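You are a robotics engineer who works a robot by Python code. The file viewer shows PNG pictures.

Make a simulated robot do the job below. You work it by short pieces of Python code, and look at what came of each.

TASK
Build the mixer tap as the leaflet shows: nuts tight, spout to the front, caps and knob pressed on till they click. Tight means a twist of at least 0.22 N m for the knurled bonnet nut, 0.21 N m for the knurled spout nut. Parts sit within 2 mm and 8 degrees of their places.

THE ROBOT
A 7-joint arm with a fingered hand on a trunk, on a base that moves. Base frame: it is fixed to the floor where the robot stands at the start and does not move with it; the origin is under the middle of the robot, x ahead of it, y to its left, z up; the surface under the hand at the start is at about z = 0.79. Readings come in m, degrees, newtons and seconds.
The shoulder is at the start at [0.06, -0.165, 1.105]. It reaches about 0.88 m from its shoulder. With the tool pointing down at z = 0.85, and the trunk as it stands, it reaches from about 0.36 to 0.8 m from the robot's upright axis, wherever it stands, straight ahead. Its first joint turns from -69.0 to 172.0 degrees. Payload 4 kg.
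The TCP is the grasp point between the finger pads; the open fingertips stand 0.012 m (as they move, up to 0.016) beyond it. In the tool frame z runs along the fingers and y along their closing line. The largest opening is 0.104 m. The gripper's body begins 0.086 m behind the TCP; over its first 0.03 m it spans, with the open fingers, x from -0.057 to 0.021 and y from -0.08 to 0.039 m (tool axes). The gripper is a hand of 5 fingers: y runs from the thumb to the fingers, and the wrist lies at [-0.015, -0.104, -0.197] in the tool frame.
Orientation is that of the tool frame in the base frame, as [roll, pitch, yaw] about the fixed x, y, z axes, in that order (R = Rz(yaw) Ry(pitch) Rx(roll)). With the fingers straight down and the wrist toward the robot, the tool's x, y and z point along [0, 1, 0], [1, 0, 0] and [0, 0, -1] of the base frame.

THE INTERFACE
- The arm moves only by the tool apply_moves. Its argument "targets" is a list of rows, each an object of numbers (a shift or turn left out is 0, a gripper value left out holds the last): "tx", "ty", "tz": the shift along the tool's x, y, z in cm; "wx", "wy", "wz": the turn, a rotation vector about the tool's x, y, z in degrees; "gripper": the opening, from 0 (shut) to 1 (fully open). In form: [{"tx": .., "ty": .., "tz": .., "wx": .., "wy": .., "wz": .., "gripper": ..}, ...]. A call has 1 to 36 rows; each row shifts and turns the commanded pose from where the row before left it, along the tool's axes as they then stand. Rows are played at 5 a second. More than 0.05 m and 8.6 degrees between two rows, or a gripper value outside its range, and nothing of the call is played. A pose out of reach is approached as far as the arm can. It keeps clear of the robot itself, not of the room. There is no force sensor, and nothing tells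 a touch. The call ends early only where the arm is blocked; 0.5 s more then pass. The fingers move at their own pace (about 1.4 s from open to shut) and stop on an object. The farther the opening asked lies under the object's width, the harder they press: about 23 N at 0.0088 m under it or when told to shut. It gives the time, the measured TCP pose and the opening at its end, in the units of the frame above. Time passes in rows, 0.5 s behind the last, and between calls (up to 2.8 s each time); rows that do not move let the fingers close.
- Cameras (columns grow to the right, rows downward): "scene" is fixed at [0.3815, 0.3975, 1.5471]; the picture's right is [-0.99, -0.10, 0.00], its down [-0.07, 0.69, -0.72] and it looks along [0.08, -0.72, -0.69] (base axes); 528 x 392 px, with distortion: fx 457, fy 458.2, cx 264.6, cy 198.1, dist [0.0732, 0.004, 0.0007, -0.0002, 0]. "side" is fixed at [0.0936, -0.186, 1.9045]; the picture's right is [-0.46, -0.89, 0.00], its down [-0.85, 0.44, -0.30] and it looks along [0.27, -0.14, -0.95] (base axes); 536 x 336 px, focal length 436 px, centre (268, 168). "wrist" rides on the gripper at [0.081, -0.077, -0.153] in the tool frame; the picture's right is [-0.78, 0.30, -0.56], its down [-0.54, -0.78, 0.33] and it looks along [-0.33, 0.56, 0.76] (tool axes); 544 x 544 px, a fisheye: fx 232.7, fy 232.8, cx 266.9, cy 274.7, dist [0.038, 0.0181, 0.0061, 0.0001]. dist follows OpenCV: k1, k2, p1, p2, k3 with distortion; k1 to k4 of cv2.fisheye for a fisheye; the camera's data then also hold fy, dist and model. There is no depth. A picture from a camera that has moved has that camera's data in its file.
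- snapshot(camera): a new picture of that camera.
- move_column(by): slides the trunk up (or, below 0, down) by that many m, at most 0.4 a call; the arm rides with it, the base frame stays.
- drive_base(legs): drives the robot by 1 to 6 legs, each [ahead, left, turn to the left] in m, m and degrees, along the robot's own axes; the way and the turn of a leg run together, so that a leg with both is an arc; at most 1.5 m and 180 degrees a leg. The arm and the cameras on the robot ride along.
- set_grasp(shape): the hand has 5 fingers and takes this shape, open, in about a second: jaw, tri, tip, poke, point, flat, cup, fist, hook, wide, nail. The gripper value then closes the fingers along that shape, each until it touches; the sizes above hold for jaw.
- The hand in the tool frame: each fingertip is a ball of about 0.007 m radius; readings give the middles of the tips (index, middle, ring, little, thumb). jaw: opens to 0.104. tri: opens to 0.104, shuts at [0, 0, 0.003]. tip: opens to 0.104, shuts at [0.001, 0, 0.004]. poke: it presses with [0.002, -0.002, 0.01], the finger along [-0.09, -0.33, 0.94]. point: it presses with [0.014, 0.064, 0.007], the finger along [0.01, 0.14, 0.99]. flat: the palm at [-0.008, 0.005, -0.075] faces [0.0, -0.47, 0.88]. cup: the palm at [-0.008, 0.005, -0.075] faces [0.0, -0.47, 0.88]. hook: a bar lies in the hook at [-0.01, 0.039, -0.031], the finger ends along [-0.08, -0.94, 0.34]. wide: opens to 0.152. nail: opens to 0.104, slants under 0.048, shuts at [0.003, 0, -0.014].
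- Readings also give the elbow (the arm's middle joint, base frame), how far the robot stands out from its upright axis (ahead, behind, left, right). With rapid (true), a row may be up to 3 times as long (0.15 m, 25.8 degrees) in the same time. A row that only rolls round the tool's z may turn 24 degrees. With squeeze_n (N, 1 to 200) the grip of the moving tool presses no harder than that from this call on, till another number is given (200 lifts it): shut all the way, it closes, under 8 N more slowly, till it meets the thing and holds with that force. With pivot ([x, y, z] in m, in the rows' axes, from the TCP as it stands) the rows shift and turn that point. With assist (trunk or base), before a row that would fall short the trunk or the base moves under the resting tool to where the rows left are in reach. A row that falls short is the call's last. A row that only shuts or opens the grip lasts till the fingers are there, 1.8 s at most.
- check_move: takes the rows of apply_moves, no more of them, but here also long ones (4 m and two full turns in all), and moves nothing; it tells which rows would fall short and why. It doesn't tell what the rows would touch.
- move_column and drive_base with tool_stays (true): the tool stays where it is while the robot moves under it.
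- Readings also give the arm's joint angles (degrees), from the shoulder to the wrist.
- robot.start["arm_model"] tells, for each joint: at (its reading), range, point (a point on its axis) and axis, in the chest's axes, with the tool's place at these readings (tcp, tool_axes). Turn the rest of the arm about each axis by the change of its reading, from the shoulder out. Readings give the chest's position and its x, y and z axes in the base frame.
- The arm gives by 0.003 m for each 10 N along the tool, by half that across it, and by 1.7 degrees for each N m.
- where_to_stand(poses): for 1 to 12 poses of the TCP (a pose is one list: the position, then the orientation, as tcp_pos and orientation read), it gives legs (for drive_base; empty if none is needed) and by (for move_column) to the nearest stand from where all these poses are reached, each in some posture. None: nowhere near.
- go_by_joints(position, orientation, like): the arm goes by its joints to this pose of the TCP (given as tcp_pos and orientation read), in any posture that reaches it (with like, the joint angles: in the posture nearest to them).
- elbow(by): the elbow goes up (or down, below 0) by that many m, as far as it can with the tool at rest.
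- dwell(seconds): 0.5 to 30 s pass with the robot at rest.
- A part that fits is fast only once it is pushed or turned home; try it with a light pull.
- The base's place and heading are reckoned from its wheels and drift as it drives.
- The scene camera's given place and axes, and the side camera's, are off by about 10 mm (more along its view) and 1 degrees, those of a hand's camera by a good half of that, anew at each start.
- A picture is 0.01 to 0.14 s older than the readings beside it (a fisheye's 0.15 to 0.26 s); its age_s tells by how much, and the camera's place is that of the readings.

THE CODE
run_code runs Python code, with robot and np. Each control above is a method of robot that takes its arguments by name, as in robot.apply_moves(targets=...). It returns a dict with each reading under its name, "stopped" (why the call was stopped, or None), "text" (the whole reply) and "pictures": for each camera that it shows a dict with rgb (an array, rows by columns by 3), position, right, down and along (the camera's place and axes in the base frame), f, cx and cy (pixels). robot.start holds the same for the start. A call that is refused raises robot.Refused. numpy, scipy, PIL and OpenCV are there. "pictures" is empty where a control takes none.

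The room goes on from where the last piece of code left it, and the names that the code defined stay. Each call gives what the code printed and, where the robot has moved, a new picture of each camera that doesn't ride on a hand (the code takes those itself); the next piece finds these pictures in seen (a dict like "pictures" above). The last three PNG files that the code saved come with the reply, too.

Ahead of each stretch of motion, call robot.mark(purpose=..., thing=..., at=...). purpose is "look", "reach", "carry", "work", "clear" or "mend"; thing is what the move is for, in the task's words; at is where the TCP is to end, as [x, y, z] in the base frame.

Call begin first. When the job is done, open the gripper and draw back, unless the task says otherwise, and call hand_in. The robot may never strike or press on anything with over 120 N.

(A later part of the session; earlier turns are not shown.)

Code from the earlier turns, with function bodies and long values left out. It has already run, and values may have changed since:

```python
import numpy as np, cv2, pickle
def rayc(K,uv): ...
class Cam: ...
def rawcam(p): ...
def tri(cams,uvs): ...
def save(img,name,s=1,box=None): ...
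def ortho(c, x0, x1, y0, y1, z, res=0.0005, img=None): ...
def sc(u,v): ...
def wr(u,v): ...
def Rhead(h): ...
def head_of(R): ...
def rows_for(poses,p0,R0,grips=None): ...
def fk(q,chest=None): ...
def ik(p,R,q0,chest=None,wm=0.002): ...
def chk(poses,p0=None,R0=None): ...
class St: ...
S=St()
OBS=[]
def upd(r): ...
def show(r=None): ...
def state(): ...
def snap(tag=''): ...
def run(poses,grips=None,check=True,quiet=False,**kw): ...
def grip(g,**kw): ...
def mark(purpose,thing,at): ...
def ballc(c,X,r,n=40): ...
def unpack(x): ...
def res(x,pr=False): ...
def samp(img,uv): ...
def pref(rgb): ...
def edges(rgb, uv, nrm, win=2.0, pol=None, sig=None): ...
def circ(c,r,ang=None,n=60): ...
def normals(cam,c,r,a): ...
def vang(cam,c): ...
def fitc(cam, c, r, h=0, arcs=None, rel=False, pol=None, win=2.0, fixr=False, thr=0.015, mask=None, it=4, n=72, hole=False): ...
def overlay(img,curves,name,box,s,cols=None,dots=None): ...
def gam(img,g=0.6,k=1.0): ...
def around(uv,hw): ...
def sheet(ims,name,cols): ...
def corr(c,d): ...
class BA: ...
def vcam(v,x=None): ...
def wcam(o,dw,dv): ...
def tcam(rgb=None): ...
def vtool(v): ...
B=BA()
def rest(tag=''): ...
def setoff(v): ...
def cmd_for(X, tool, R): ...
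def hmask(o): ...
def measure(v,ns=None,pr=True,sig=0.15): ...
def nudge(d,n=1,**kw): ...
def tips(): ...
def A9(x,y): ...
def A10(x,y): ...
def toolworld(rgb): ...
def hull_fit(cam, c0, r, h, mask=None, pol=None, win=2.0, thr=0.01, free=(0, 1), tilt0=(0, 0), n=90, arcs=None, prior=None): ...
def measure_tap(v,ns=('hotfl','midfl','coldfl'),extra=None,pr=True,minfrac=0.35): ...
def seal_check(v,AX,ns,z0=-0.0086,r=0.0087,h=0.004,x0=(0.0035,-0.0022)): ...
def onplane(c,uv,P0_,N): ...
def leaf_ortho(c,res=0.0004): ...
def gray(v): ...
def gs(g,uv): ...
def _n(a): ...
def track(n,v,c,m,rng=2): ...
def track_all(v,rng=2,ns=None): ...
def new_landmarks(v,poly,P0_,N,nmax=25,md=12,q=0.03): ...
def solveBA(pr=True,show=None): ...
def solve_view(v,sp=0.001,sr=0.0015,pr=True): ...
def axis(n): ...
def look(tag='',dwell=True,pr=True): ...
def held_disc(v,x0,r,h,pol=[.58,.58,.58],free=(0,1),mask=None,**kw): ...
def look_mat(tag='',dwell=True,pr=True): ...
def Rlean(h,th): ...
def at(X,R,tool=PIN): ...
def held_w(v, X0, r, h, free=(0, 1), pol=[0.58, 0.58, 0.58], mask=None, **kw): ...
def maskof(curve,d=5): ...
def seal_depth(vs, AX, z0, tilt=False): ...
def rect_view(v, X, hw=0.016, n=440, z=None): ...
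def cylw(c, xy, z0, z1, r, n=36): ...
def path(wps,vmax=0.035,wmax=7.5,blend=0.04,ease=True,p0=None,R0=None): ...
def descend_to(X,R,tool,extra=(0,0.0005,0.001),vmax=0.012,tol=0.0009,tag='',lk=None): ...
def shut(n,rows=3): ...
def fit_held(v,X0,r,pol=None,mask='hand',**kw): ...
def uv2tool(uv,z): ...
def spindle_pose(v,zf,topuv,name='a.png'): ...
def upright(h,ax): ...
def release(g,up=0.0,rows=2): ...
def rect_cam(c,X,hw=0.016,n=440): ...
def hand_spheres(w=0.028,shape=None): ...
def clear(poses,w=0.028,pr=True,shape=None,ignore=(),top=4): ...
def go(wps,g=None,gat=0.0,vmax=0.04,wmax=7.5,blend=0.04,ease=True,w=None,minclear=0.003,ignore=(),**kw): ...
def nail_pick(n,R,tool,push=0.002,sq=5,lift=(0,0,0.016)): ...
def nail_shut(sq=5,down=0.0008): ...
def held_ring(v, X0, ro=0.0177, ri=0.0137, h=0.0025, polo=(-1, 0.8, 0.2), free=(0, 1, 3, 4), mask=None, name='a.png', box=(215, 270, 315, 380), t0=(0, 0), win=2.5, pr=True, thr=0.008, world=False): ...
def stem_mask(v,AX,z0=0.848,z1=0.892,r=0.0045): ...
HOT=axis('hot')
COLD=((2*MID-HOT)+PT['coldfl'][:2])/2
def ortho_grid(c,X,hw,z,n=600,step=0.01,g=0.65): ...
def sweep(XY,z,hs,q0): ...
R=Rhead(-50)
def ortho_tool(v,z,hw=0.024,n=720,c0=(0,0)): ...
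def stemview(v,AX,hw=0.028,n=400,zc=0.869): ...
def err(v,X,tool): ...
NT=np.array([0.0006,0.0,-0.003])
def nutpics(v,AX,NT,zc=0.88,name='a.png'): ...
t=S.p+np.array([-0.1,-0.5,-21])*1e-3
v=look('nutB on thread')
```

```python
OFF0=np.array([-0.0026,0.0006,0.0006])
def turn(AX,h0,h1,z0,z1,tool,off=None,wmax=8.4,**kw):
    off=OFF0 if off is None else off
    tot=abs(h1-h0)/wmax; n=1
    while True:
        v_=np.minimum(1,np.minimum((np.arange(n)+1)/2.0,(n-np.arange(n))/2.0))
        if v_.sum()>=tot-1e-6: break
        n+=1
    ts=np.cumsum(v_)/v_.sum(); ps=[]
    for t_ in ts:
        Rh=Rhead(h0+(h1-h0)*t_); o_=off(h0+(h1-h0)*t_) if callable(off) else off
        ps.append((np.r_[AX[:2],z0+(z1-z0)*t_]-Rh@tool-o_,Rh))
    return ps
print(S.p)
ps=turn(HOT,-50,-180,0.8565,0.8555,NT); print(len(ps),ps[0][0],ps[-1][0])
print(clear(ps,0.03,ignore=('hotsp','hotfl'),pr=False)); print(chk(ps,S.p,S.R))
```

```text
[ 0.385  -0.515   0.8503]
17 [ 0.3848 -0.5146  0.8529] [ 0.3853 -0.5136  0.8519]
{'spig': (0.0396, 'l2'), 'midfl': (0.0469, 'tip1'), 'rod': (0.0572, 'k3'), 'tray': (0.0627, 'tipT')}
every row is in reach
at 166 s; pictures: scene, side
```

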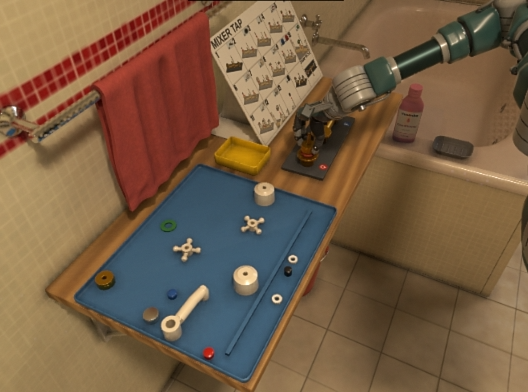

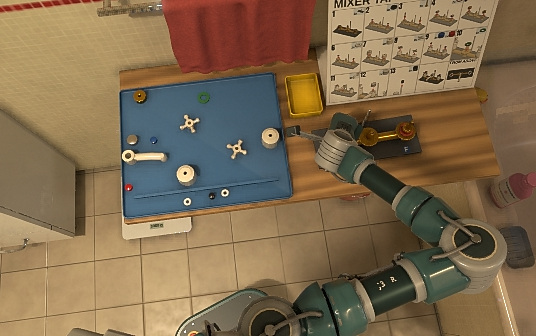

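```python
mark('work','bonnet nut',np.r_[HOT[:2],0.854])
run(turn(HOT,-50,-115,0.8565,0.856,NT))
v=look('nutB turn 1a'); print(err(v,np.r_[HOT[:2],0.859],NT),S.off*1000,OBS[v]['tips'][[0,1,4]]*1000)
print(measure_tap(v))
nutpics(v,HOT,NT,zc=0.858)
save(gam(vcam(v).rgb),'w2.png',2)
```

```text
t 167.8 tcp [ 0.3813 -0.5141  0.8559] head -114.8 err mm [-3.4 -0.2  3.5] deg [-0.27 -0.1   0.2 ] w 0.0281 stop None
obs 71 nutB turn 1a
view 71 n 56 med 0.04 true-read [ 0.65  0.42 -0.24] [-0.04 -0.15  0.  ] true-cmd [-2.75  0.37  3.26] {}
[0.162  0.2111 0.3355] [-2.7549  0.3734  3.262 ] [[  7.7  21.2   4.5]
 [ -8.5  20.1   4. ]
 [  0.1 -22.3   3.2]]
hotfl [-0.04  0.01] 0.35
midfl [ 0.01 -0.12] 0.75
coldfl [-0.27  0.05] 0.51
{'midfl': {'c': array([ 0.3522, -0.6091,  0.831 ]), 'r': 0.026, 'uv': array([267.0566, 240.7581]), 'E': array([[245.0038, 234.4715],
       [245.0563, 236.4745],
       [245.378 , 238.5252],
       [245.8961, 240.6023],
       [246.536 , 242.7083],
       [247.45  , 244.7688],
       [248.3756, 246.8719],
       [249.5015, 248.9174],
       [250.7619, 250.9138],
       [252.4234, 252.6199],
       [253.674 , 254.6683],
       [255.3475, 256.3412],
       [256.9073, 258.1286],
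       [258.8092, 259.4664],
       [260.7754, 260.6078],
       [262.6006, 261.8912],
       [264.6954, 262.4914],
       [266.5982, 263.338 ],
       [268.5948, 263.6268],
       [270.452 , 264.1907],
       [272.3181, 264.1686],
       [274.0702, 263.7474],
       [275.7196, 263.4821],
       [277.3465, 263.3163],
       [286.1547, 253.4036],
       [286.6124, 251.8048],
       [286.6616, 250.1   ],
       [286.719 , 248.3568],
       [286.6333, 246.5669],
       [286.6022, 244.7074],
       [286.296 , 242.8333],
       [285.7372, 240.9806],
       [285.0086, 239.1552],
       [284.3349, 237.2733],
       [274.2722, 224.544 ],
       [271.9004, 224.4524],
       [267.3933, 220.838 ],
       [265.6382, 220.2279],
       [263.9007, 219.7049],
       [262.1494, 219.4441],
       [260.4667, 218.9237],
       [258.7636, 218.9762],
       [257.0676, 218.7229],
       [255.4581, 219.1234],
       [253.9385, 219.6781],
       [252.496 , 220.3346],
       [251.2062, 221.2254],
       [249.9643, 222.1551],
       [248.866 , 223.2627],
       [247.7786, 224.4227],
       [246.9241, 225.8077],
       [246.4082, 227.4009],
       [245.7645, 228.9861],
       [245.1893, 230.6873],
       [245.0218, 232.5426]]), 'curve': array([[244.9177, 234.4729],
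       [245.0389, 236.4764],
       [245.3401, 238.5323],
       [245.8209, 240.6227],
       [246.4786, 242.7286],
       [247.3089, 244.8305],
       [248.305 , 246.9088],
       [249.4586, 248.9437],
       [250.7591, 250.9157],
       [252.1945, 252.8061],
       [253.751 , 254.5968],
       [255.4135, 256.2711],
       [257.1658, 257.8137],
       [258.9909, 259.2107],
       [260.8712, 260.4503],
       [262.7887, 261.5225],
       [264.7254, 262.4193],
       [266.6637, 263.1347],
       [268.5862, 263.6648],
       [270.4763, 264.0078],
       [272.3182, 264.1637],
       [274.0973, 264.1344],
       [275.7997, 263.9233],
       [277.4131, 263.5355],
       [278.9262, 262.9775],
       [280.329 , 262.2568],
       [281.6128, 261.3822],
       [282.7703, 260.3632],
       [283.7953, 259.2101],
       [284.6828, 257.9339],
       [285.4289, 256.546 ],
       [286.031 , 255.0581],
       [286.4872, 253.4823],
       [286.7968, 251.8306],
       [286.96  , 250.1153],
       [286.9777, 248.3488],
       [286.8518, 246.5432],
       [286.5846, 244.7107],
       [286.1793, 242.8632],
       [285.6399, 241.0125],
       [284.9706, 239.1704],
       [284.1766, 237.3482],
       [283.2633, 235.557 ],
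       [282.2368, 233.8078],
       [281.1035, 232.1112],
       [279.8706, 230.4775],
       [278.5455, 228.9167],
       [277.1362, 227.4386],
       [275.6509, 226.0525],
       [274.0986, 224.7673],
       [272.4883, 223.5916],
       [270.8299, 222.5335],
       [269.1334, 221.6008],
       [267.4091, 220.8005],
       [265.668 , 220.1393],
       [263.9213, 219.6232],
       [262.1804, 219.2575],
       [260.4573, 219.0468],
       [258.7639, 218.9948],
       [257.1127, 219.1045],
       [255.5161, 219.3778],
       [253.9866, 219.8157],
       [252.5366, 220.418 ],
       [251.1787, 221.1831],
       [249.925 , 222.1083],
       [248.7873, 223.1896],
       [247.7769, 224.4215],
       [246.9045, 225.7969],
       [246.1798, 227.3071],
       [245.6119, 228.9423],
       [245.2082, 230.6906],
       [244.9752, 232.539 ]]), 'rms': 0.19413780907787845, 'frac': 0.75}, 'coldfl': {'c': array([ 0.3225, -0.7037,  0.8317]), 'r': 0.026, 'uv': array([282.1331, 183.9914]), 'E': array([[267.2076, 181.9428],
       [269.9566, 188.2191],
       [271.483 , 189.3472],
       [272.8671, 190.5778],
       [274.0093, 192.046 ],
       [275.1971, 193.499 ],
       [276.5512, 194.772 ],
       [278.1129, 195.7412],
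       [279.4479, 196.9674],
       [281.0314, 197.7314],
       [282.5403, 198.4861],
       [284.0324, 199.1135],
       [285.4736, 199.6661],
       [286.9351, 199.8656],
       [288.2734, 200.1329],
       [289.5145, 200.6603],
       [290.7477, 200.6082],
       [291.8421, 200.1396],
       [292.8524, 199.9092],
       [293.7826, 199.6091],
       [294.6248, 199.1976],
       [295.4407, 198.7458],
       [296.2169, 198.1873],
       [296.6015, 197.3052],
       [296.7923, 196.3569],
       [297.395 , 195.5155],
       [297.5523, 194.4784],
       [297.5491, 193.38  ],
       [297.4647, 192.2339],
       [297.3738, 191.0254],
       [297.5028, 189.6799],
       [297.6663, 188.195 ],
       [293.0532, 180.2152],
       [291.446 , 179.4165],
       [290.5445, 178.0437],
       [289.3428, 176.9255],
       [288.1543, 175.7987],
       [287.2712, 174.311 ],
       [285.6395, 173.7406],
       [284.4205, 172.6919]]), 'curve': array([[265.4787, 176.6165],
       [265.6438, 177.8988],
       [265.9422, 179.241 ],
       [266.3731, 180.6324],
       [266.9339, 182.0614],
       [267.6209, 183.5157],
       [268.4288, 184.9827],
       [269.351 , 186.4493],
       [270.3796, 187.9023],
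       [271.5056, 189.3284],
       [272.7185, 190.7145],
       [274.0074, 192.048 ],
       [275.36  , 193.3165],
       [276.7638, 194.5086],
       [278.2056, 195.6135],
       [279.6721, 196.6218],
       [281.1498, 197.5248],
       [282.6254, 198.3151],
       [284.0858, 198.9867],
       [285.5185, 199.5349],
       [286.9115, 199.9562],
       [288.2535, 200.2486],
       [289.5339, 200.4111],
       [290.7432, 200.4442],
       [291.8728, 200.3494],
       [292.9148, 200.1295],
       [293.8626, 199.7882],
       [294.7106, 199.3299],
       [295.4538, 198.7602],
       [296.0886, 198.085 ],
       [296.612 , 197.3112],
       [297.022 , 196.4459],
       [297.3176, 195.4969],
       [297.4982, 194.4722],
       [297.5644, 193.3801],
       [297.5171, 192.2292],
       [297.358 , 191.0282],
       [297.0896, 189.7858],
       [296.7147, 188.5109],
       [296.2366, 187.2123],
       [295.6595, 185.8988],
       [294.9875, 184.5791],
       [294.2256, 183.2619],
       [293.3791, 181.9557],
       [292.4534, 180.6687],
       [291.4547, 179.4093],
       [290.3892, 178.1852],
       [289.2637, 177.0043],
       [288.0851, 175.8742],
       [286.8608, 174.802 ],
       [285.5983, 173.7947],
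       [284.3056, 172.8591],
       [282.9906, 172.0014],
       [281.6619, 171.2277],
       [280.328 , 170.5435],
       [278.9976, 169.9541],
       [277.6797, 169.4641],
       [276.3834, 169.078 ],
       [275.1178, 168.7992],
       [273.8922, 168.6311],
       [272.7158, 168.5762],
       [271.5977, 168.6363],
       [270.547 , 168.8126],
       [269.5725, 169.1054],
       [268.6829, 169.5144],
       [267.8862, 170.0383],
       [267.1902, 170.6749],
       [266.6022, 171.421 ],
       [266.1286, 172.2726],
       [265.7751, 173.2245],
       [265.5465, 174.2708],
       [265.4468, 175.4041]]), 'rms': 0.20655396862466407, 'frac': 0.5138888888888888}}
at 168 s; pictures: scene, side, a.png, w2.png
```

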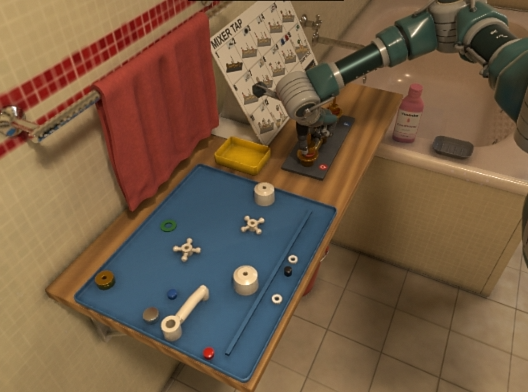

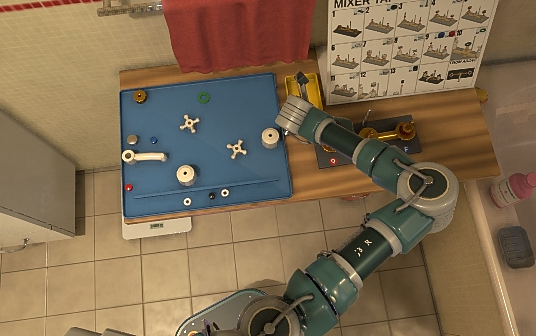

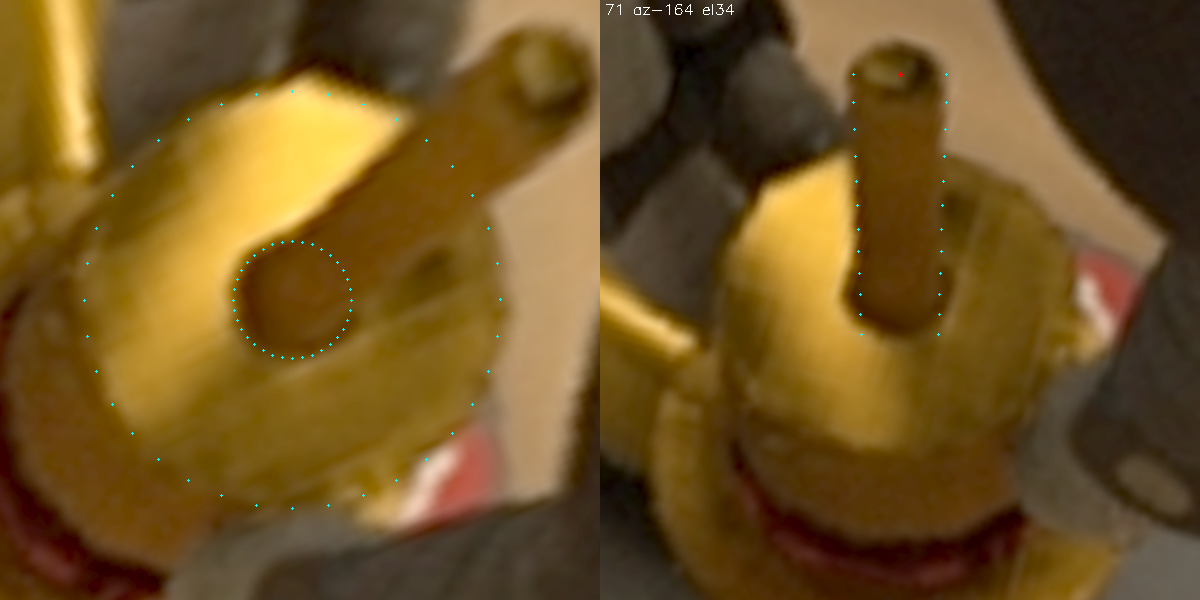

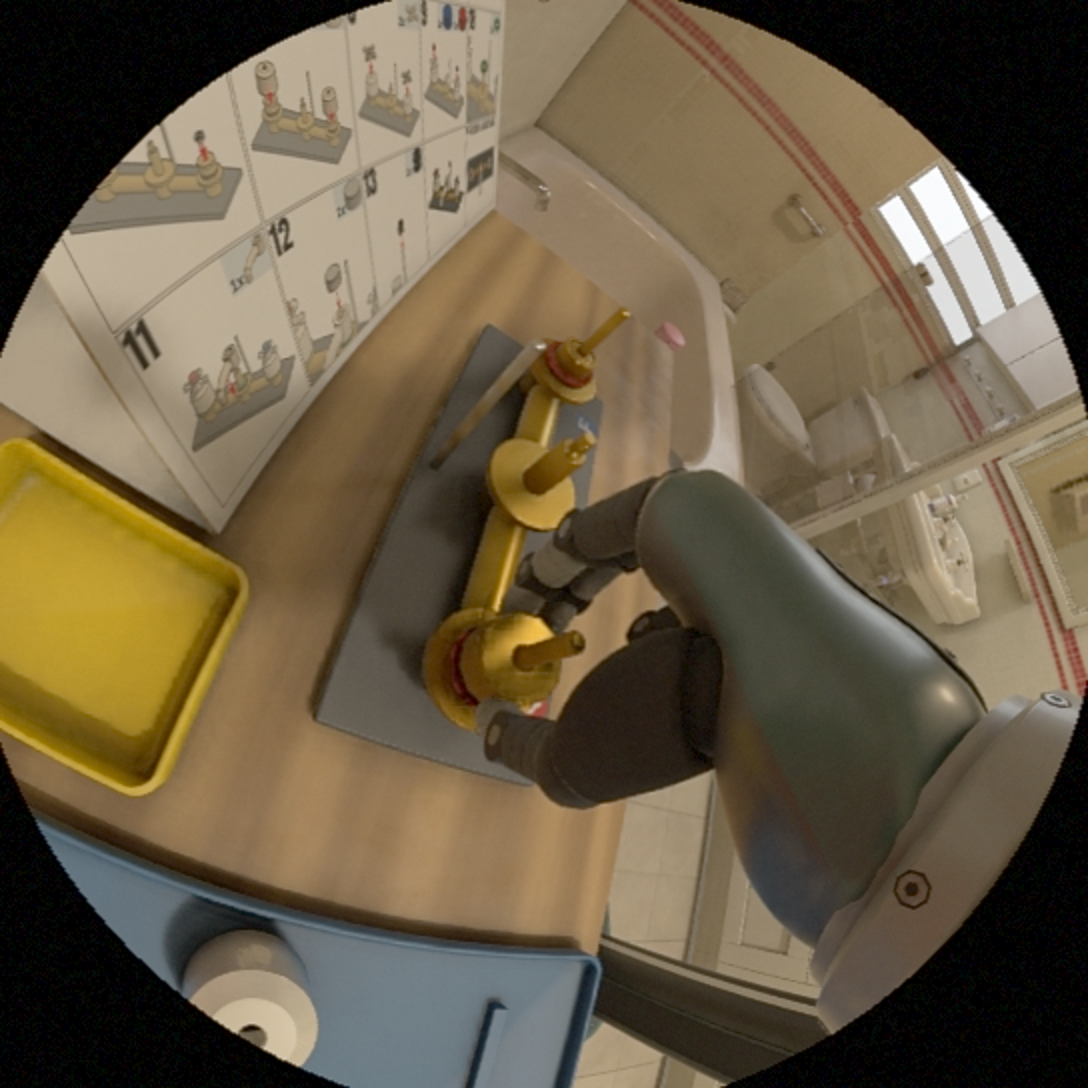

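```python
run(turn(HOT,-115,-185,0.856,0.8555,NT))
o=rest('nutB turn 1b'); v=len(OBS)-1
k=track_all(v,3); print('tracked',k); measure(v,['hotfl','midfl','C','coldfl'],pr=True); solve_view(v)
print(err(v,np.r_[HOT[:2],0.859],NT),S.off*1000,OBS[v]['tips'][[0,1,4]]*1000,S.last['joint angles'])
nutpics(v,HOT,NT,zc=0.858)
save(gam(vcam(v).rgb),'w2.png',2)
```

```text
t 170.5 tcp [ 0.3828 -0.5116  0.8562] head 175.5 err mm [-2.5  2.   4.3] deg [0.12 0.19 0.5 ] w 0.0279 stop None
obs 72 nutB turn 1b
tracked 2
72 measured {'midfl': [2.0, 0.5], 'coldfl': [1.6, 0.5]}
view 72 n 4 med 0.19 true-read [-0.   -1.59 -0.6 ] [0.03 0.06 0.05] true-cmd [-2.51  0.41  3.7 ] {'midfl': [-0.0, 0.1], 'coldfl': [-0.1, -0.3]}
[-0.1095  0.2016  0.4024] [-2.508   0.4118  3.7   ] [[  7.7  21.2   4.5]
 [ -8.5  20.1   4. ]
 [  0.1 -22.3   3.2]] [77.3, 71.2, -96.5, 70.8, -85.2, 108.1, 4.0]
at 171 s; pictures: scene, side, a.png, w2.png
```

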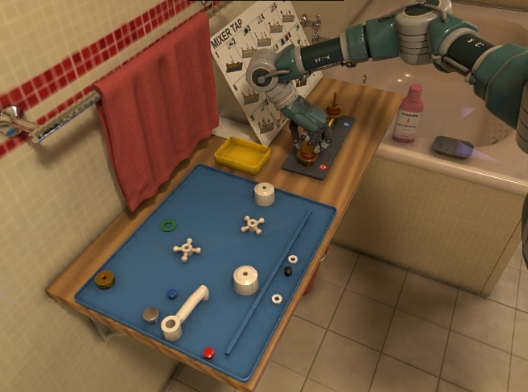

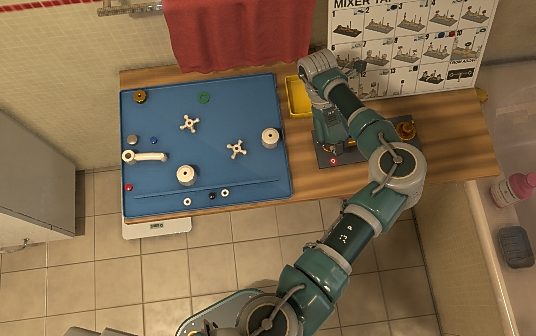

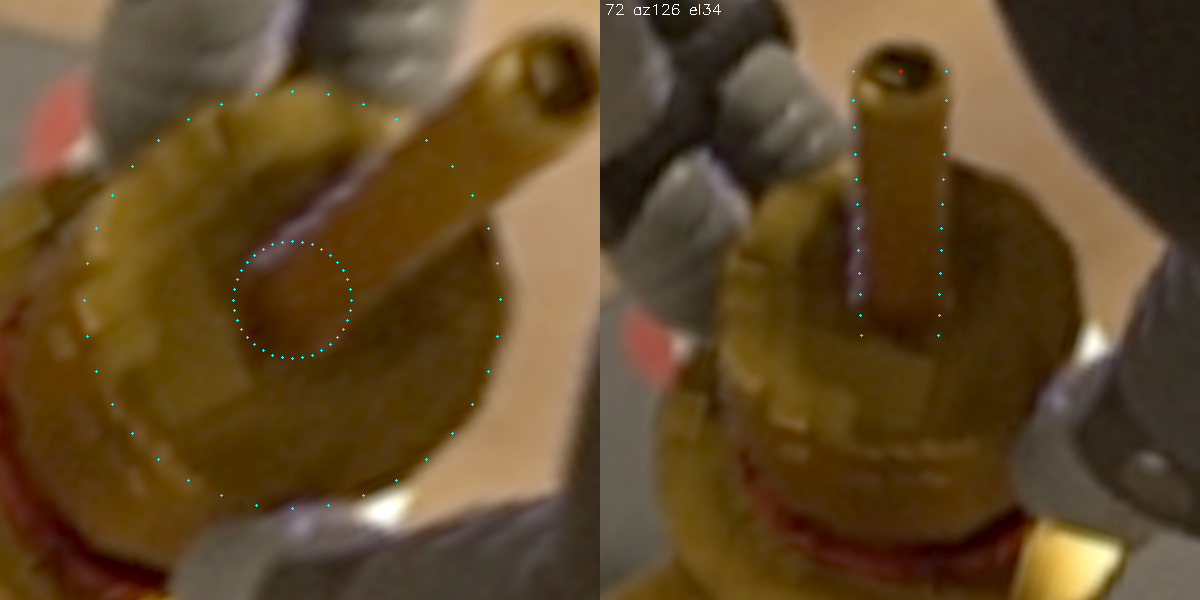

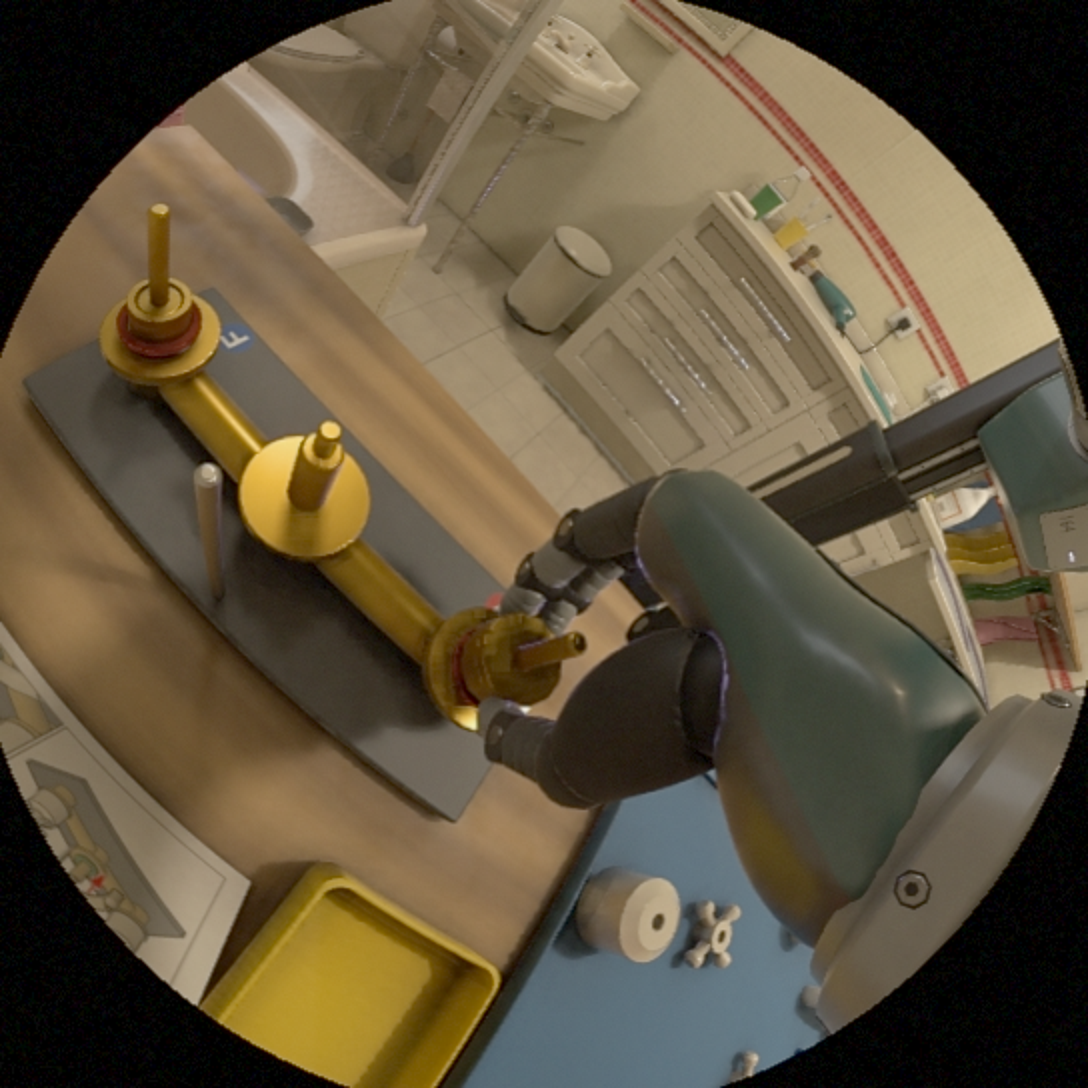

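```python
def sideview(v,AX,circs,hw=0.032,n=600,zc=0.848,g=0.6,k=1.2):
    vc=rect_view(v,np.r_[AX[:2],zc],hw,n); im=np.ascontiguousarray(gam(vc.rgb,g,k))
    cols=[(0,255,255),(0,255,0),(255,255,255),(255,0,255),(0,128,255),(255,128,0)]
    for i,(r_,z) in enumerate(circs):
        for q_ in vc.proj(circ(np.r_[AX[:2],z],r_,n=36)): cv2.circle(im,tuple(np.round(q_).astype(int)),1,cols[i%6],-1)
    cv2.putText(im,'%d az%.0f el%.0f'%(v,vc.az,vc.ang),(4,14),0,0.5,(255,255,255),1)
    return im
cs=[(0.0168,0.8586),(0.0163,0.8431),(0.0177,0.8372),(0.026,0.831)]
save(np.vstack([np.hstack([sideview(70,HOT,cs),sideview(71,HOT,cs)]),np.hstack([sideview(72,HOT,cs),sideview(72,COLD,cs[2:]+[(0.0125,0.849)])])]),'a.png')
```

```text
at 171 s; pictures: a.png
```

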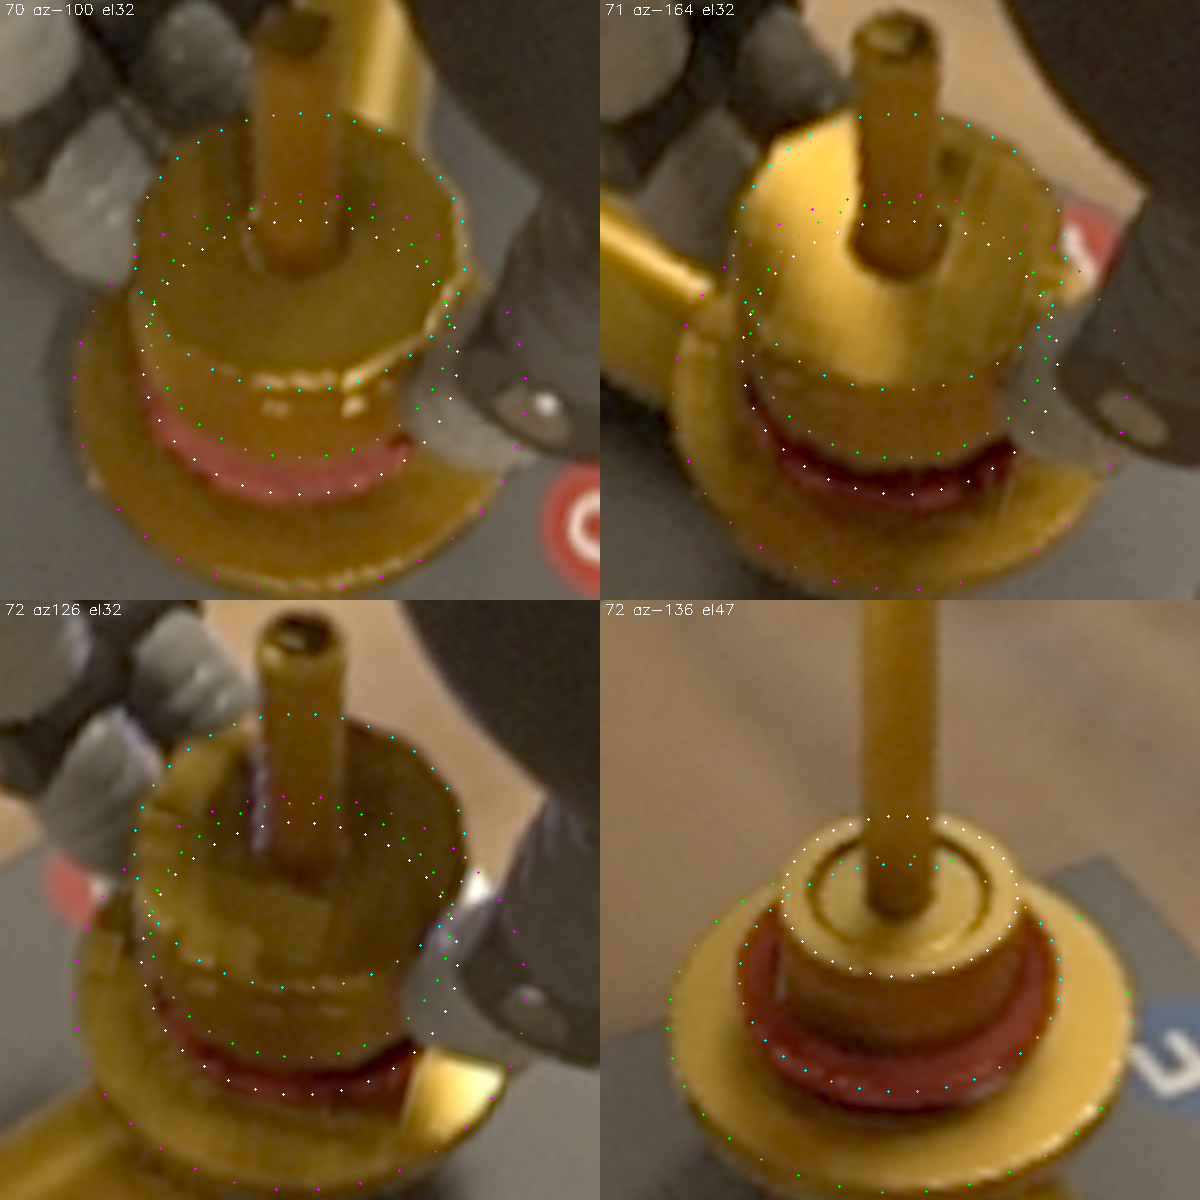

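```python
def backturn(AX,h0,h1,ztcp,g=0.48,wrow=15,off=None):
    off=OFF0 if off is None else off
    p1=np.r_[AX[:2],ztcp]-off
    run([(p1,S.R)]*2,[g,None],check=False,squeeze_n=200)
    return p1
def roll_rows(h0,h1,wrow=16):
    tot=abs(h1-h0)/wrow; n=1
    while True:
        v_=np.minimum(1,np.minimum((np.arange(n)+1)/2.0,(n-np.arange(n))/2.0))
        if v_.sum()>=tot-1e-6: break
        n+=1
    return h0+(h1-h0)*np.cumsum(v_)/v_.sum()
mark('work','bonnet nut',np.r_[HOT[:2],0.855])
p1=backturn(HOT,-185,-40,0.855)
o=snap('released'); print(S.last['width'],S.last['orientation'])
ps=[(p1,Rhead(h)) for h in roll_rows(-185,-40)]
print(len(ps),chk(ps,S.p,S.R)); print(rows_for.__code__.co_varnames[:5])
```

```text
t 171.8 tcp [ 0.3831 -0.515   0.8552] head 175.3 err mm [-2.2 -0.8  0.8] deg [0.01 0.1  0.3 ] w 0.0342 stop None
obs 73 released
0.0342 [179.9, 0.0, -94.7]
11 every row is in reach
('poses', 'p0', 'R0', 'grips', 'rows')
at 172 s; pictures: scene, side
```

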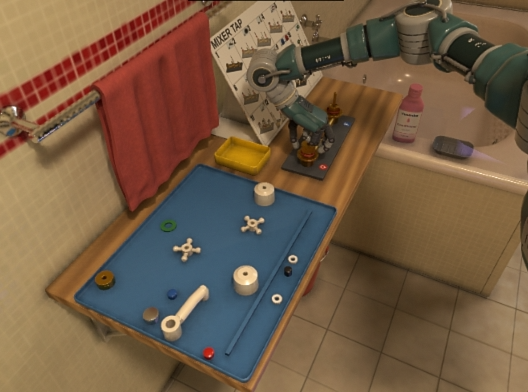

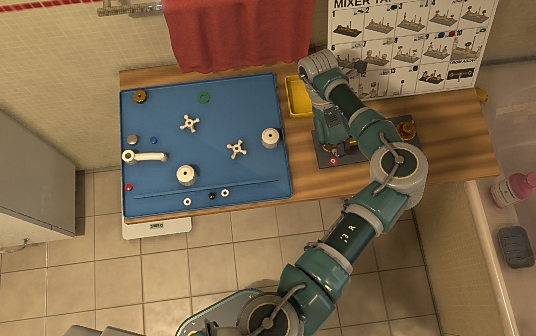

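```python
run(ps)
v=look('regrip 1'); print(err(v,np.r_[HOT[:2],0.8586],NT),S.off*1000,OBS[v]['tips'][[0,1,4]]*1000,S.last['joint angles'])
save(np.hstack([sideview(v,HOT,cs),sideview(73,HOT,cs)]),'a.png')
```

```text
t 174.6 tcp [ 0.3827 -0.5127  0.8552] head -39.9 err mm [-2.6  1.5  0.8] deg [-0.19 -0.23  0.1 ] w 0.0493 stop None
obs 74 regrip 1
view 74 n 49 med 0.05 true-read [-1.    0.01 -0.58] [ 0.01 -0.02 -0.04] true-cmd [-3.15  1.41  0.52] {}
[ 0.1781 -1.2782  0.6764] [-3.1544  1.4121  0.5234] [[  8.9  31.5   4.2]
 [ -9.   32.    3.8]
 [  0.3 -33.2   3.4]] [73.0, 102.4, -100.3, 114.5, -139.7, 48.0, -102.3]
at 175 s; pictures: scene, side, a.png
```

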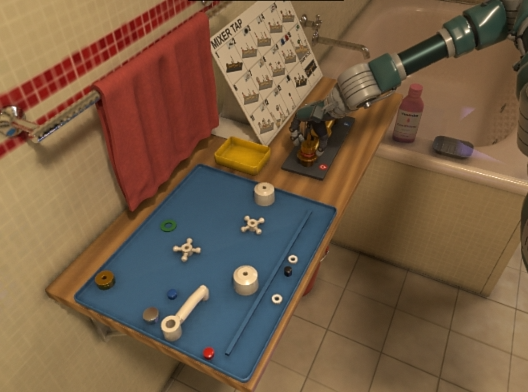

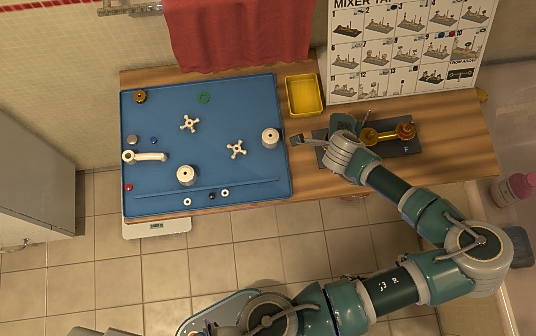

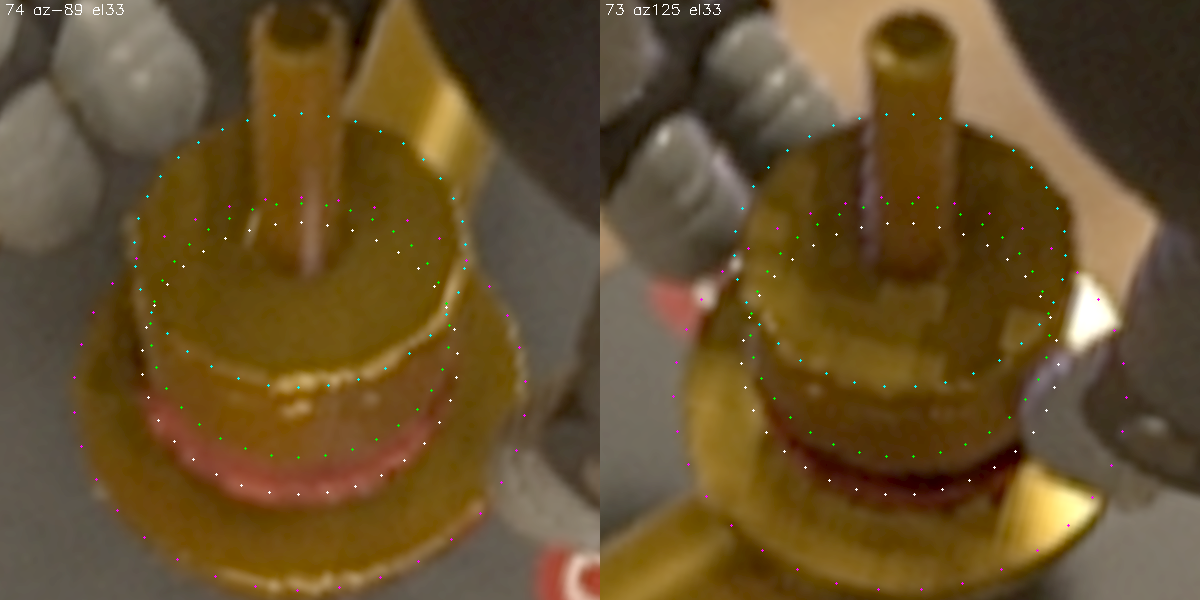

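```python
OFF0=np.array([-0.0027,0.0007,0.0006])
NT=np.array([0.0003,0.0,-0.003])
p1=np.r_[HOT[:2],0.8580]-S.R@NT-np.array([-0.003,0.0012,0.0006])
run([(p1,S.R)]*2,[0.0,None],check=False,squeeze_n=14)
print(S.last['width'])
run(turn(HOT,-40,-115,0.856,0.855,NT))
v=look('nutB turn 2a'); print(err(v,np.r_[HOT[:2],0.858],NT),S.off*1000,OBS[v]['tips'][[0,1,4]]*1000)
_=measure_tap(v)
nutpics(v,HOT,NT,zc=0.858); save(np.hstack([sideview(v,HOT,cs),sideview(71,HOT,cs)]),'b.png')
```

```text
t 176.6 tcp [ 0.3817 -0.5144  0.854 ] head -40.0 err mm [-3.8  0.6 -0.4] deg [-0.27 -0.17  0.  ] w 0.028 stop None
0.028
t 179.0 tcp [ 0.3821 -0.5137  0.8541] head -114.9 err mm [-3.   0.5  2.7] deg [ 0.  -0.   0.1] w 0.0263 stop None
obs 75 nutB turn 2a
view 75 n 53 med 0.03 true-read [ 0.6   0.3  -0.88] [ 0.12 -0.05  0.01] true-cmd [-2.38  0.77  1.82] {}
[-0.3228 -0.073   1.7798] [-2.3773  0.7733  1.8202] [[  9.5  20.    4.4]
 [ -9.3  20.4   3.8]
 [ -0.7 -22.6   2.9]]
hotfl [-0.07 -0.18] 0.24
midfl [-0.07 -0.16] 0.75
coldfl [-0.37 -0.03] 0.54
at 179 s; pictures: scene, side, a.png, b.png
```

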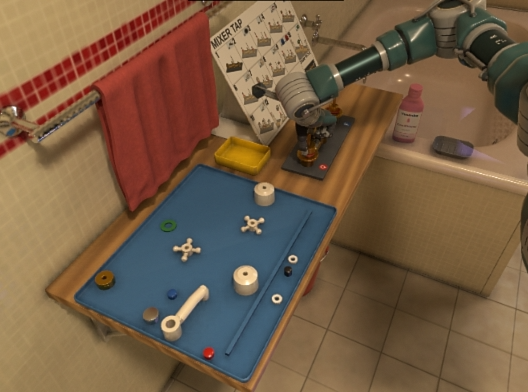

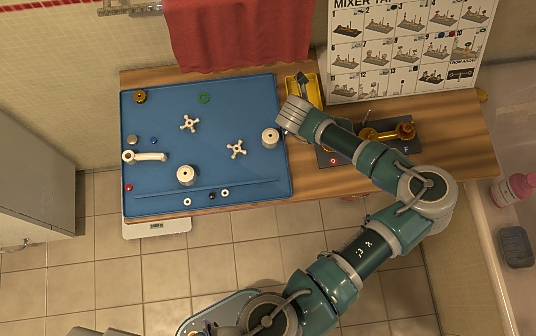

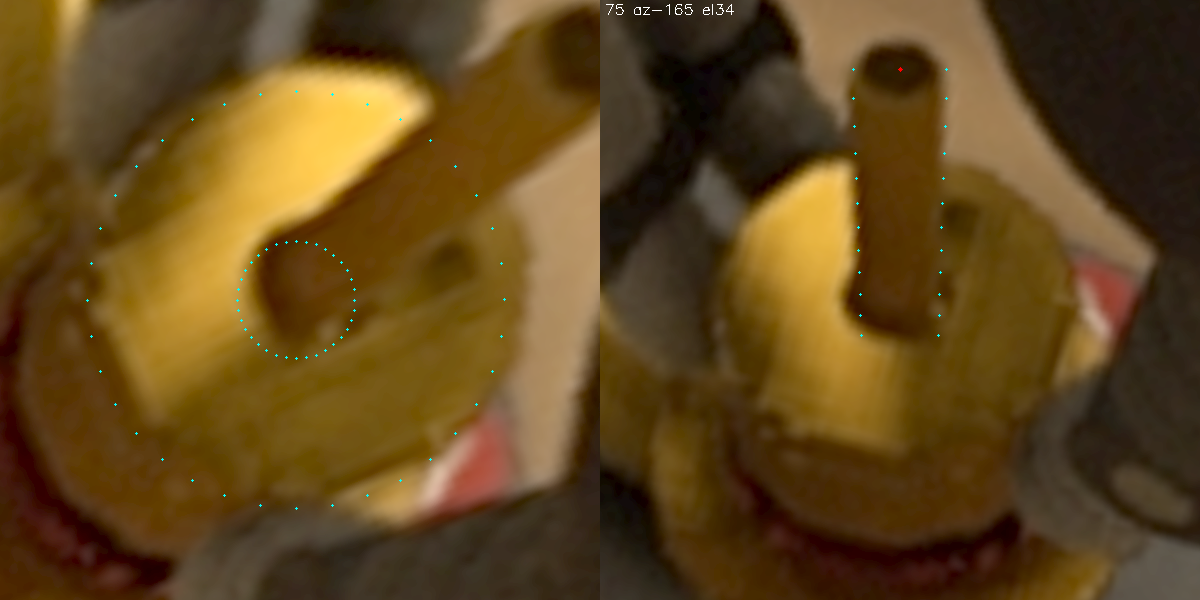

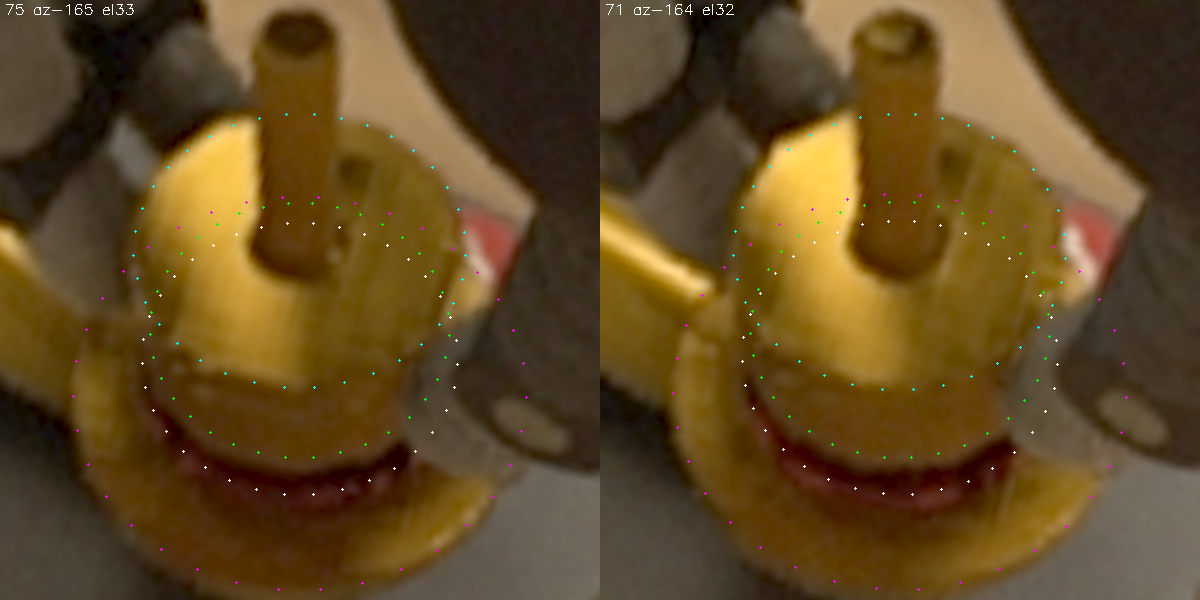

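```python
def look2(tag):
    o=rest(tag); v=len(OBS)-1
    measure(v,['hotfl','midfl','C','coldfl'],pr=False); k=track_all(v,3); solve_view(v,pr=False); B.M[v]={}; measure(v,['hotfl','midfl','C','coldfl'],pr=False); track_all(v,1); solve_view(v); return v
run(turn(HOT,-115,-190,0.855,0.8542,NT))
v=look2('nutB turn 2b'); print(err(v,np.r_[HOT[:2],0.858],NT),S.off*1000,OBS[v]['tips'][[0,1,4]]*1000)
nutpics(v,HOT,NT,zc=0.858); save(np.hstack([sideview(v,HOT,cs),sideview(72,HOT,cs)]),'b.png')
```

```text
t 181.8 tcp [ 0.3829 -0.5124  0.852 ] head 170.3 err mm [-2.5  1.6  1.4] deg [-0.13 -0.18  0.3 ] w 0.0264 stop None
obs 76 nutB turn 2b
view 76 n 2 med 0.02 true-read [ 0.22 -0.84  1.05] [-0.02  0.01  0.03] true-cmd [-2.38  0.67  2.45] {'midfl': [0.0, -0.0], 'coldfl': [-0.0, -0.0]}
[-0.312   0.0206  1.9456] [-2.3801  0.6717  2.4538] [[  7.5  20.6   4.8]
 [-10.1  18.7   4.2]
 [  0.2 -22.2   2.3]]
at 182 s; pictures: scene, side, a.png, b.png
```

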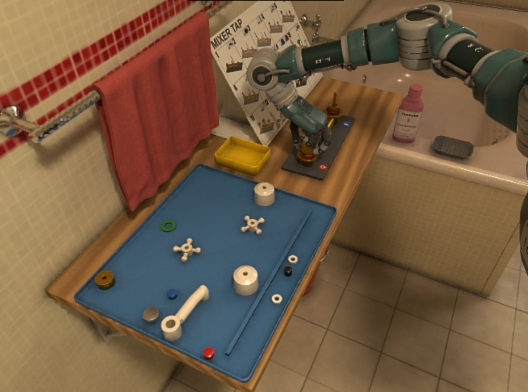

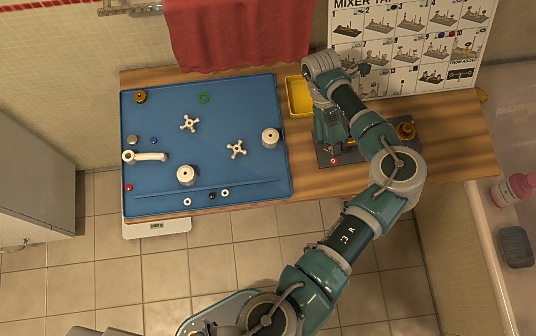

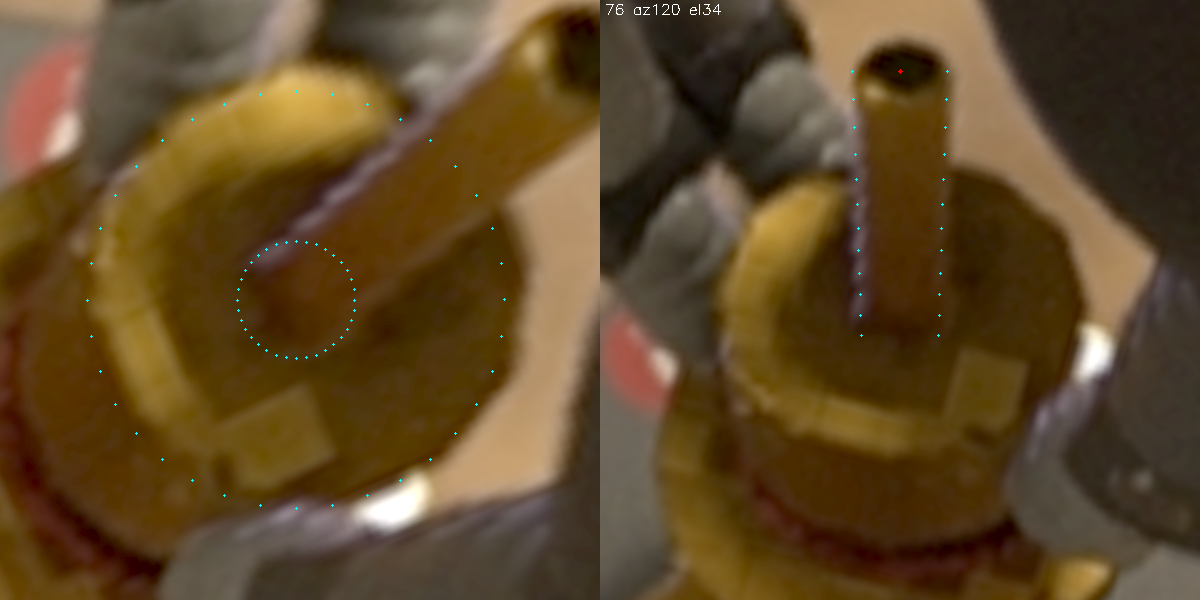

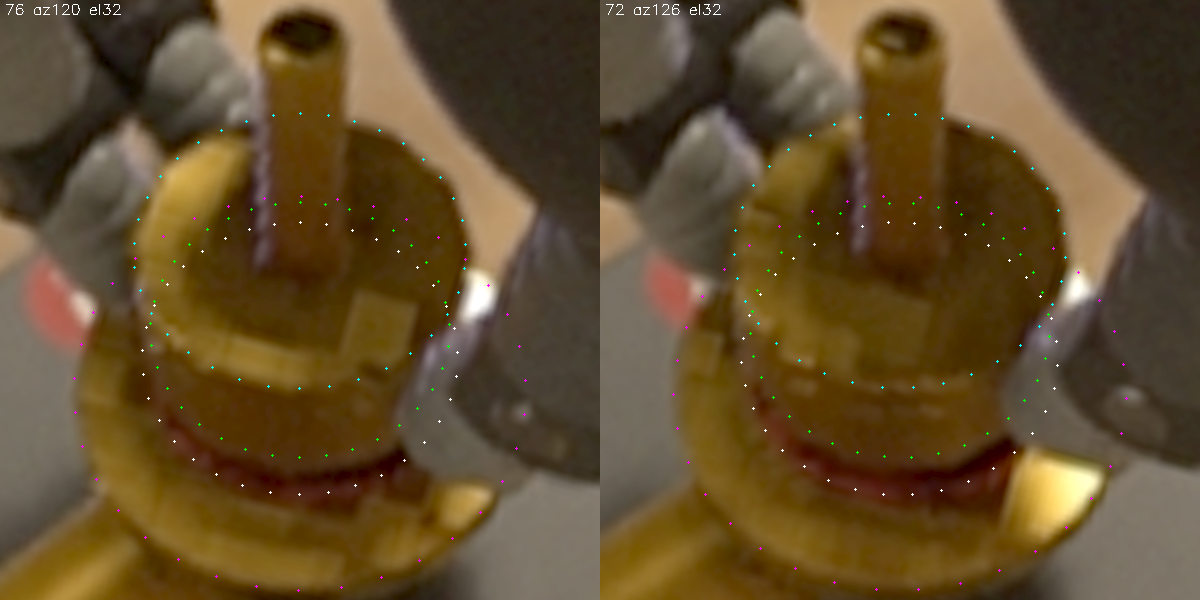

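```python
q=np.array(S.last['joint angles']); print(q)
_=sweep(HOT,0.852,range(-195,-345,-15),q)
ps=turn(HOT,-190,-300,0.854,0.854,NT); print(chk(ps,S.p,S.R)); print(clear(ps,0.05,ignore=('hotsp','hotfl'),pr=False,top=6))
```

```text
[ 72.8  71.5 -89.8  69.6 -84.8 109.5   8. ]
-195 [  83.   70. -106.   66.  -76.  105.    9.] e 0.0000 elb [ 0.193 -0.478  1.167] wr [ 0.487 -0.526  1.049] leaf 0.151 towel 0.132 (0.0935, 'wrist') (0.0748, 'wrist') (0.0813, 'thb')
-210 [  81.   70. -104.   61.  -70.  104.   19.] e 0.0000 elb [ 0.19  -0.479  1.162] wr [ 0.481 -0.553  1.049] leaf 0.144 towel 0.134 (0.0859, 'wrist') (0.0763, 'wrist') (0.07, 'thb')
-225 [ 77.  72. -99.  58. -64. 102.  29.] e 0.0000 elb [ 0.181 -0.482  1.158] wr [ 0.467 -0.577  1.049] leaf 0.147 towel 0.147 (0.0891, 'wrist') (0.0896, 'wrist') (0.0599, 'thb')
-240 [ 72.  74. -93.  58. -59.  99.  40.] e 0.0000 elb [ 0.165 -0.487  1.154] wr [ 0.448 -0.596  1.049] leaf 0.157 towel 0.169 (0.099, 'wrist') (0.1112, 'wrist') (0.0522, 'thb')
-255 [ 65.  78. -84.  60. -55.  93.  52.] e 0.0000 elb [ 0.144 -0.493  1.152] wr [ 0.424 -0.611  1.049] leaf 0.172 towel 0.195 (0.1142, 'tipT') (0.1371, 'wrist') (0.0484, 'thb')
-270 [ 54.  82. -73.  64. -51.  86.  63.] e 0.0000 elb [ 0.119 -0.499  1.153] wr [ 0.398 -0.618  1.049] leaf 0.192 towel 0.223 (0.1196, 'tipT') (0.1645, 'wrist') (0.0494, 'thb')
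-285 [ 37.  86. -58.  69. -47.  76.  74.] e 0.0000 elb [ 0.093 -0.503  1.162] wr [ 0.37  -0.618  1.049] leaf 0.214 towel 0.250 (0.1172, 'l') (0.1774, 'k3') (0.0549, 'thb')
-300 [ 14.  92. -42.  75. -39.  62.  82.] e 0.0000 elb [ 0.075 -0.505  1.189] wr [ 0.343 -0.611  1.049] leaf 0.238 towel 0.274 (0.1114, 'l2') (0.1703, 'k3') (0.0638, 'thb')
-315 [  9.  98. -46.  82. -28.  47.  88.] e 0.0000 elb [ 0.068 -0.504  1.225] wr [ 0.319 -0.598  1.049] leaf 0.262 towel 0.296 (0.1078, 'l2') (0.1676, 'k3') (0.0704, 'l')
-330 [  3. 104. -47.  89. -16.  32.  92.] e 0.0000 elb [ 0.07  -0.498  1.258] wr [ 0.3   -0.579  1.049] leaf 0.283 towel 0.314 (0.1087, 'l2') (0.1698, 'k3') (0.0622, 'l')
every row is in reach
{'midfl': (0.0375, 'tipT'), 'spig': (0.042, 'IP'), 'rod': (0.0469, 'thb'), 'tray': (0.0543, 'tipT'), 'towel': (0.071, 'wrist'), 'leaflet': (0.0828, 'wrist')}
at 182 s; pictures: scene, side
```

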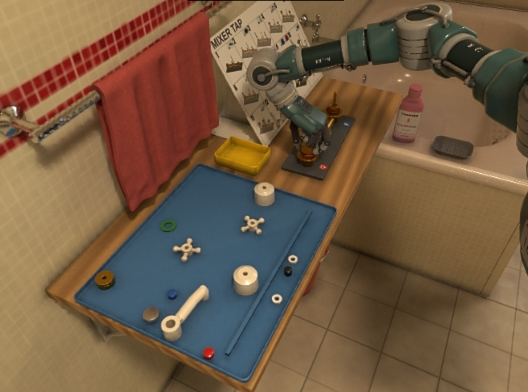

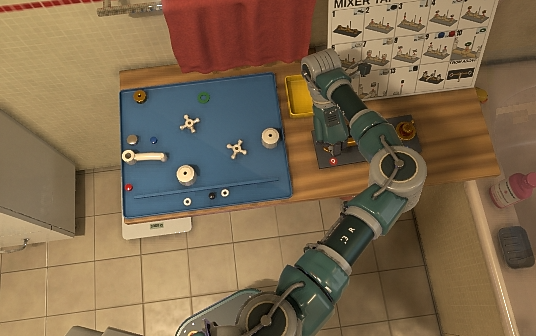

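```python
run(turn(HOT,-190,-295,0.8542,0.8535,NT))
v=look2('nutB turn 2c'); print(err(v,np.r_[HOT[:2],0.858],NT),S.off*1000,OBS[v]['tips'][[0,1,4]]*1000,S.last['joint angles'])
nutpics(v,HOT,NT,zc=0.858); save(np.hstack([sideview(v,HOT,cs),sideview(76,HOT,cs)]),'b.png'); save(gam(vcam(v).rgb),'w2.png',2)
```

```text
t 185.5 tcp [ 0.3838 -0.5134  0.8511] head 65.1 err mm [-1.8  1.   1.2] deg [ 0.18 -0.08  0.1 ] w 0.0273 stop None
obs 77 nutB turn 2c
view 77 n 7 med 0.05 true-read [-0.76  0.41  0.33] [ 0.09  0.02 -0.05] true-cmd [-2.48  1.34  1.63] {'midfl': [-0.1, 0.1], 'C': [0.0, -0.1]}
[-0.2102 -0.6244  3.4687] [-2.4817  1.3367  1.6316] [[  9.4  18.9   4.4]
 [ -7.7  19.1   3.7]
 [ -1.4 -23.4   3. ]] [61.3, 90.4, -85.8, 74.8, -42.5, 66.6, 81.1]
at 186 s; pictures: scene, side, a.png, b.png, w2.png
```

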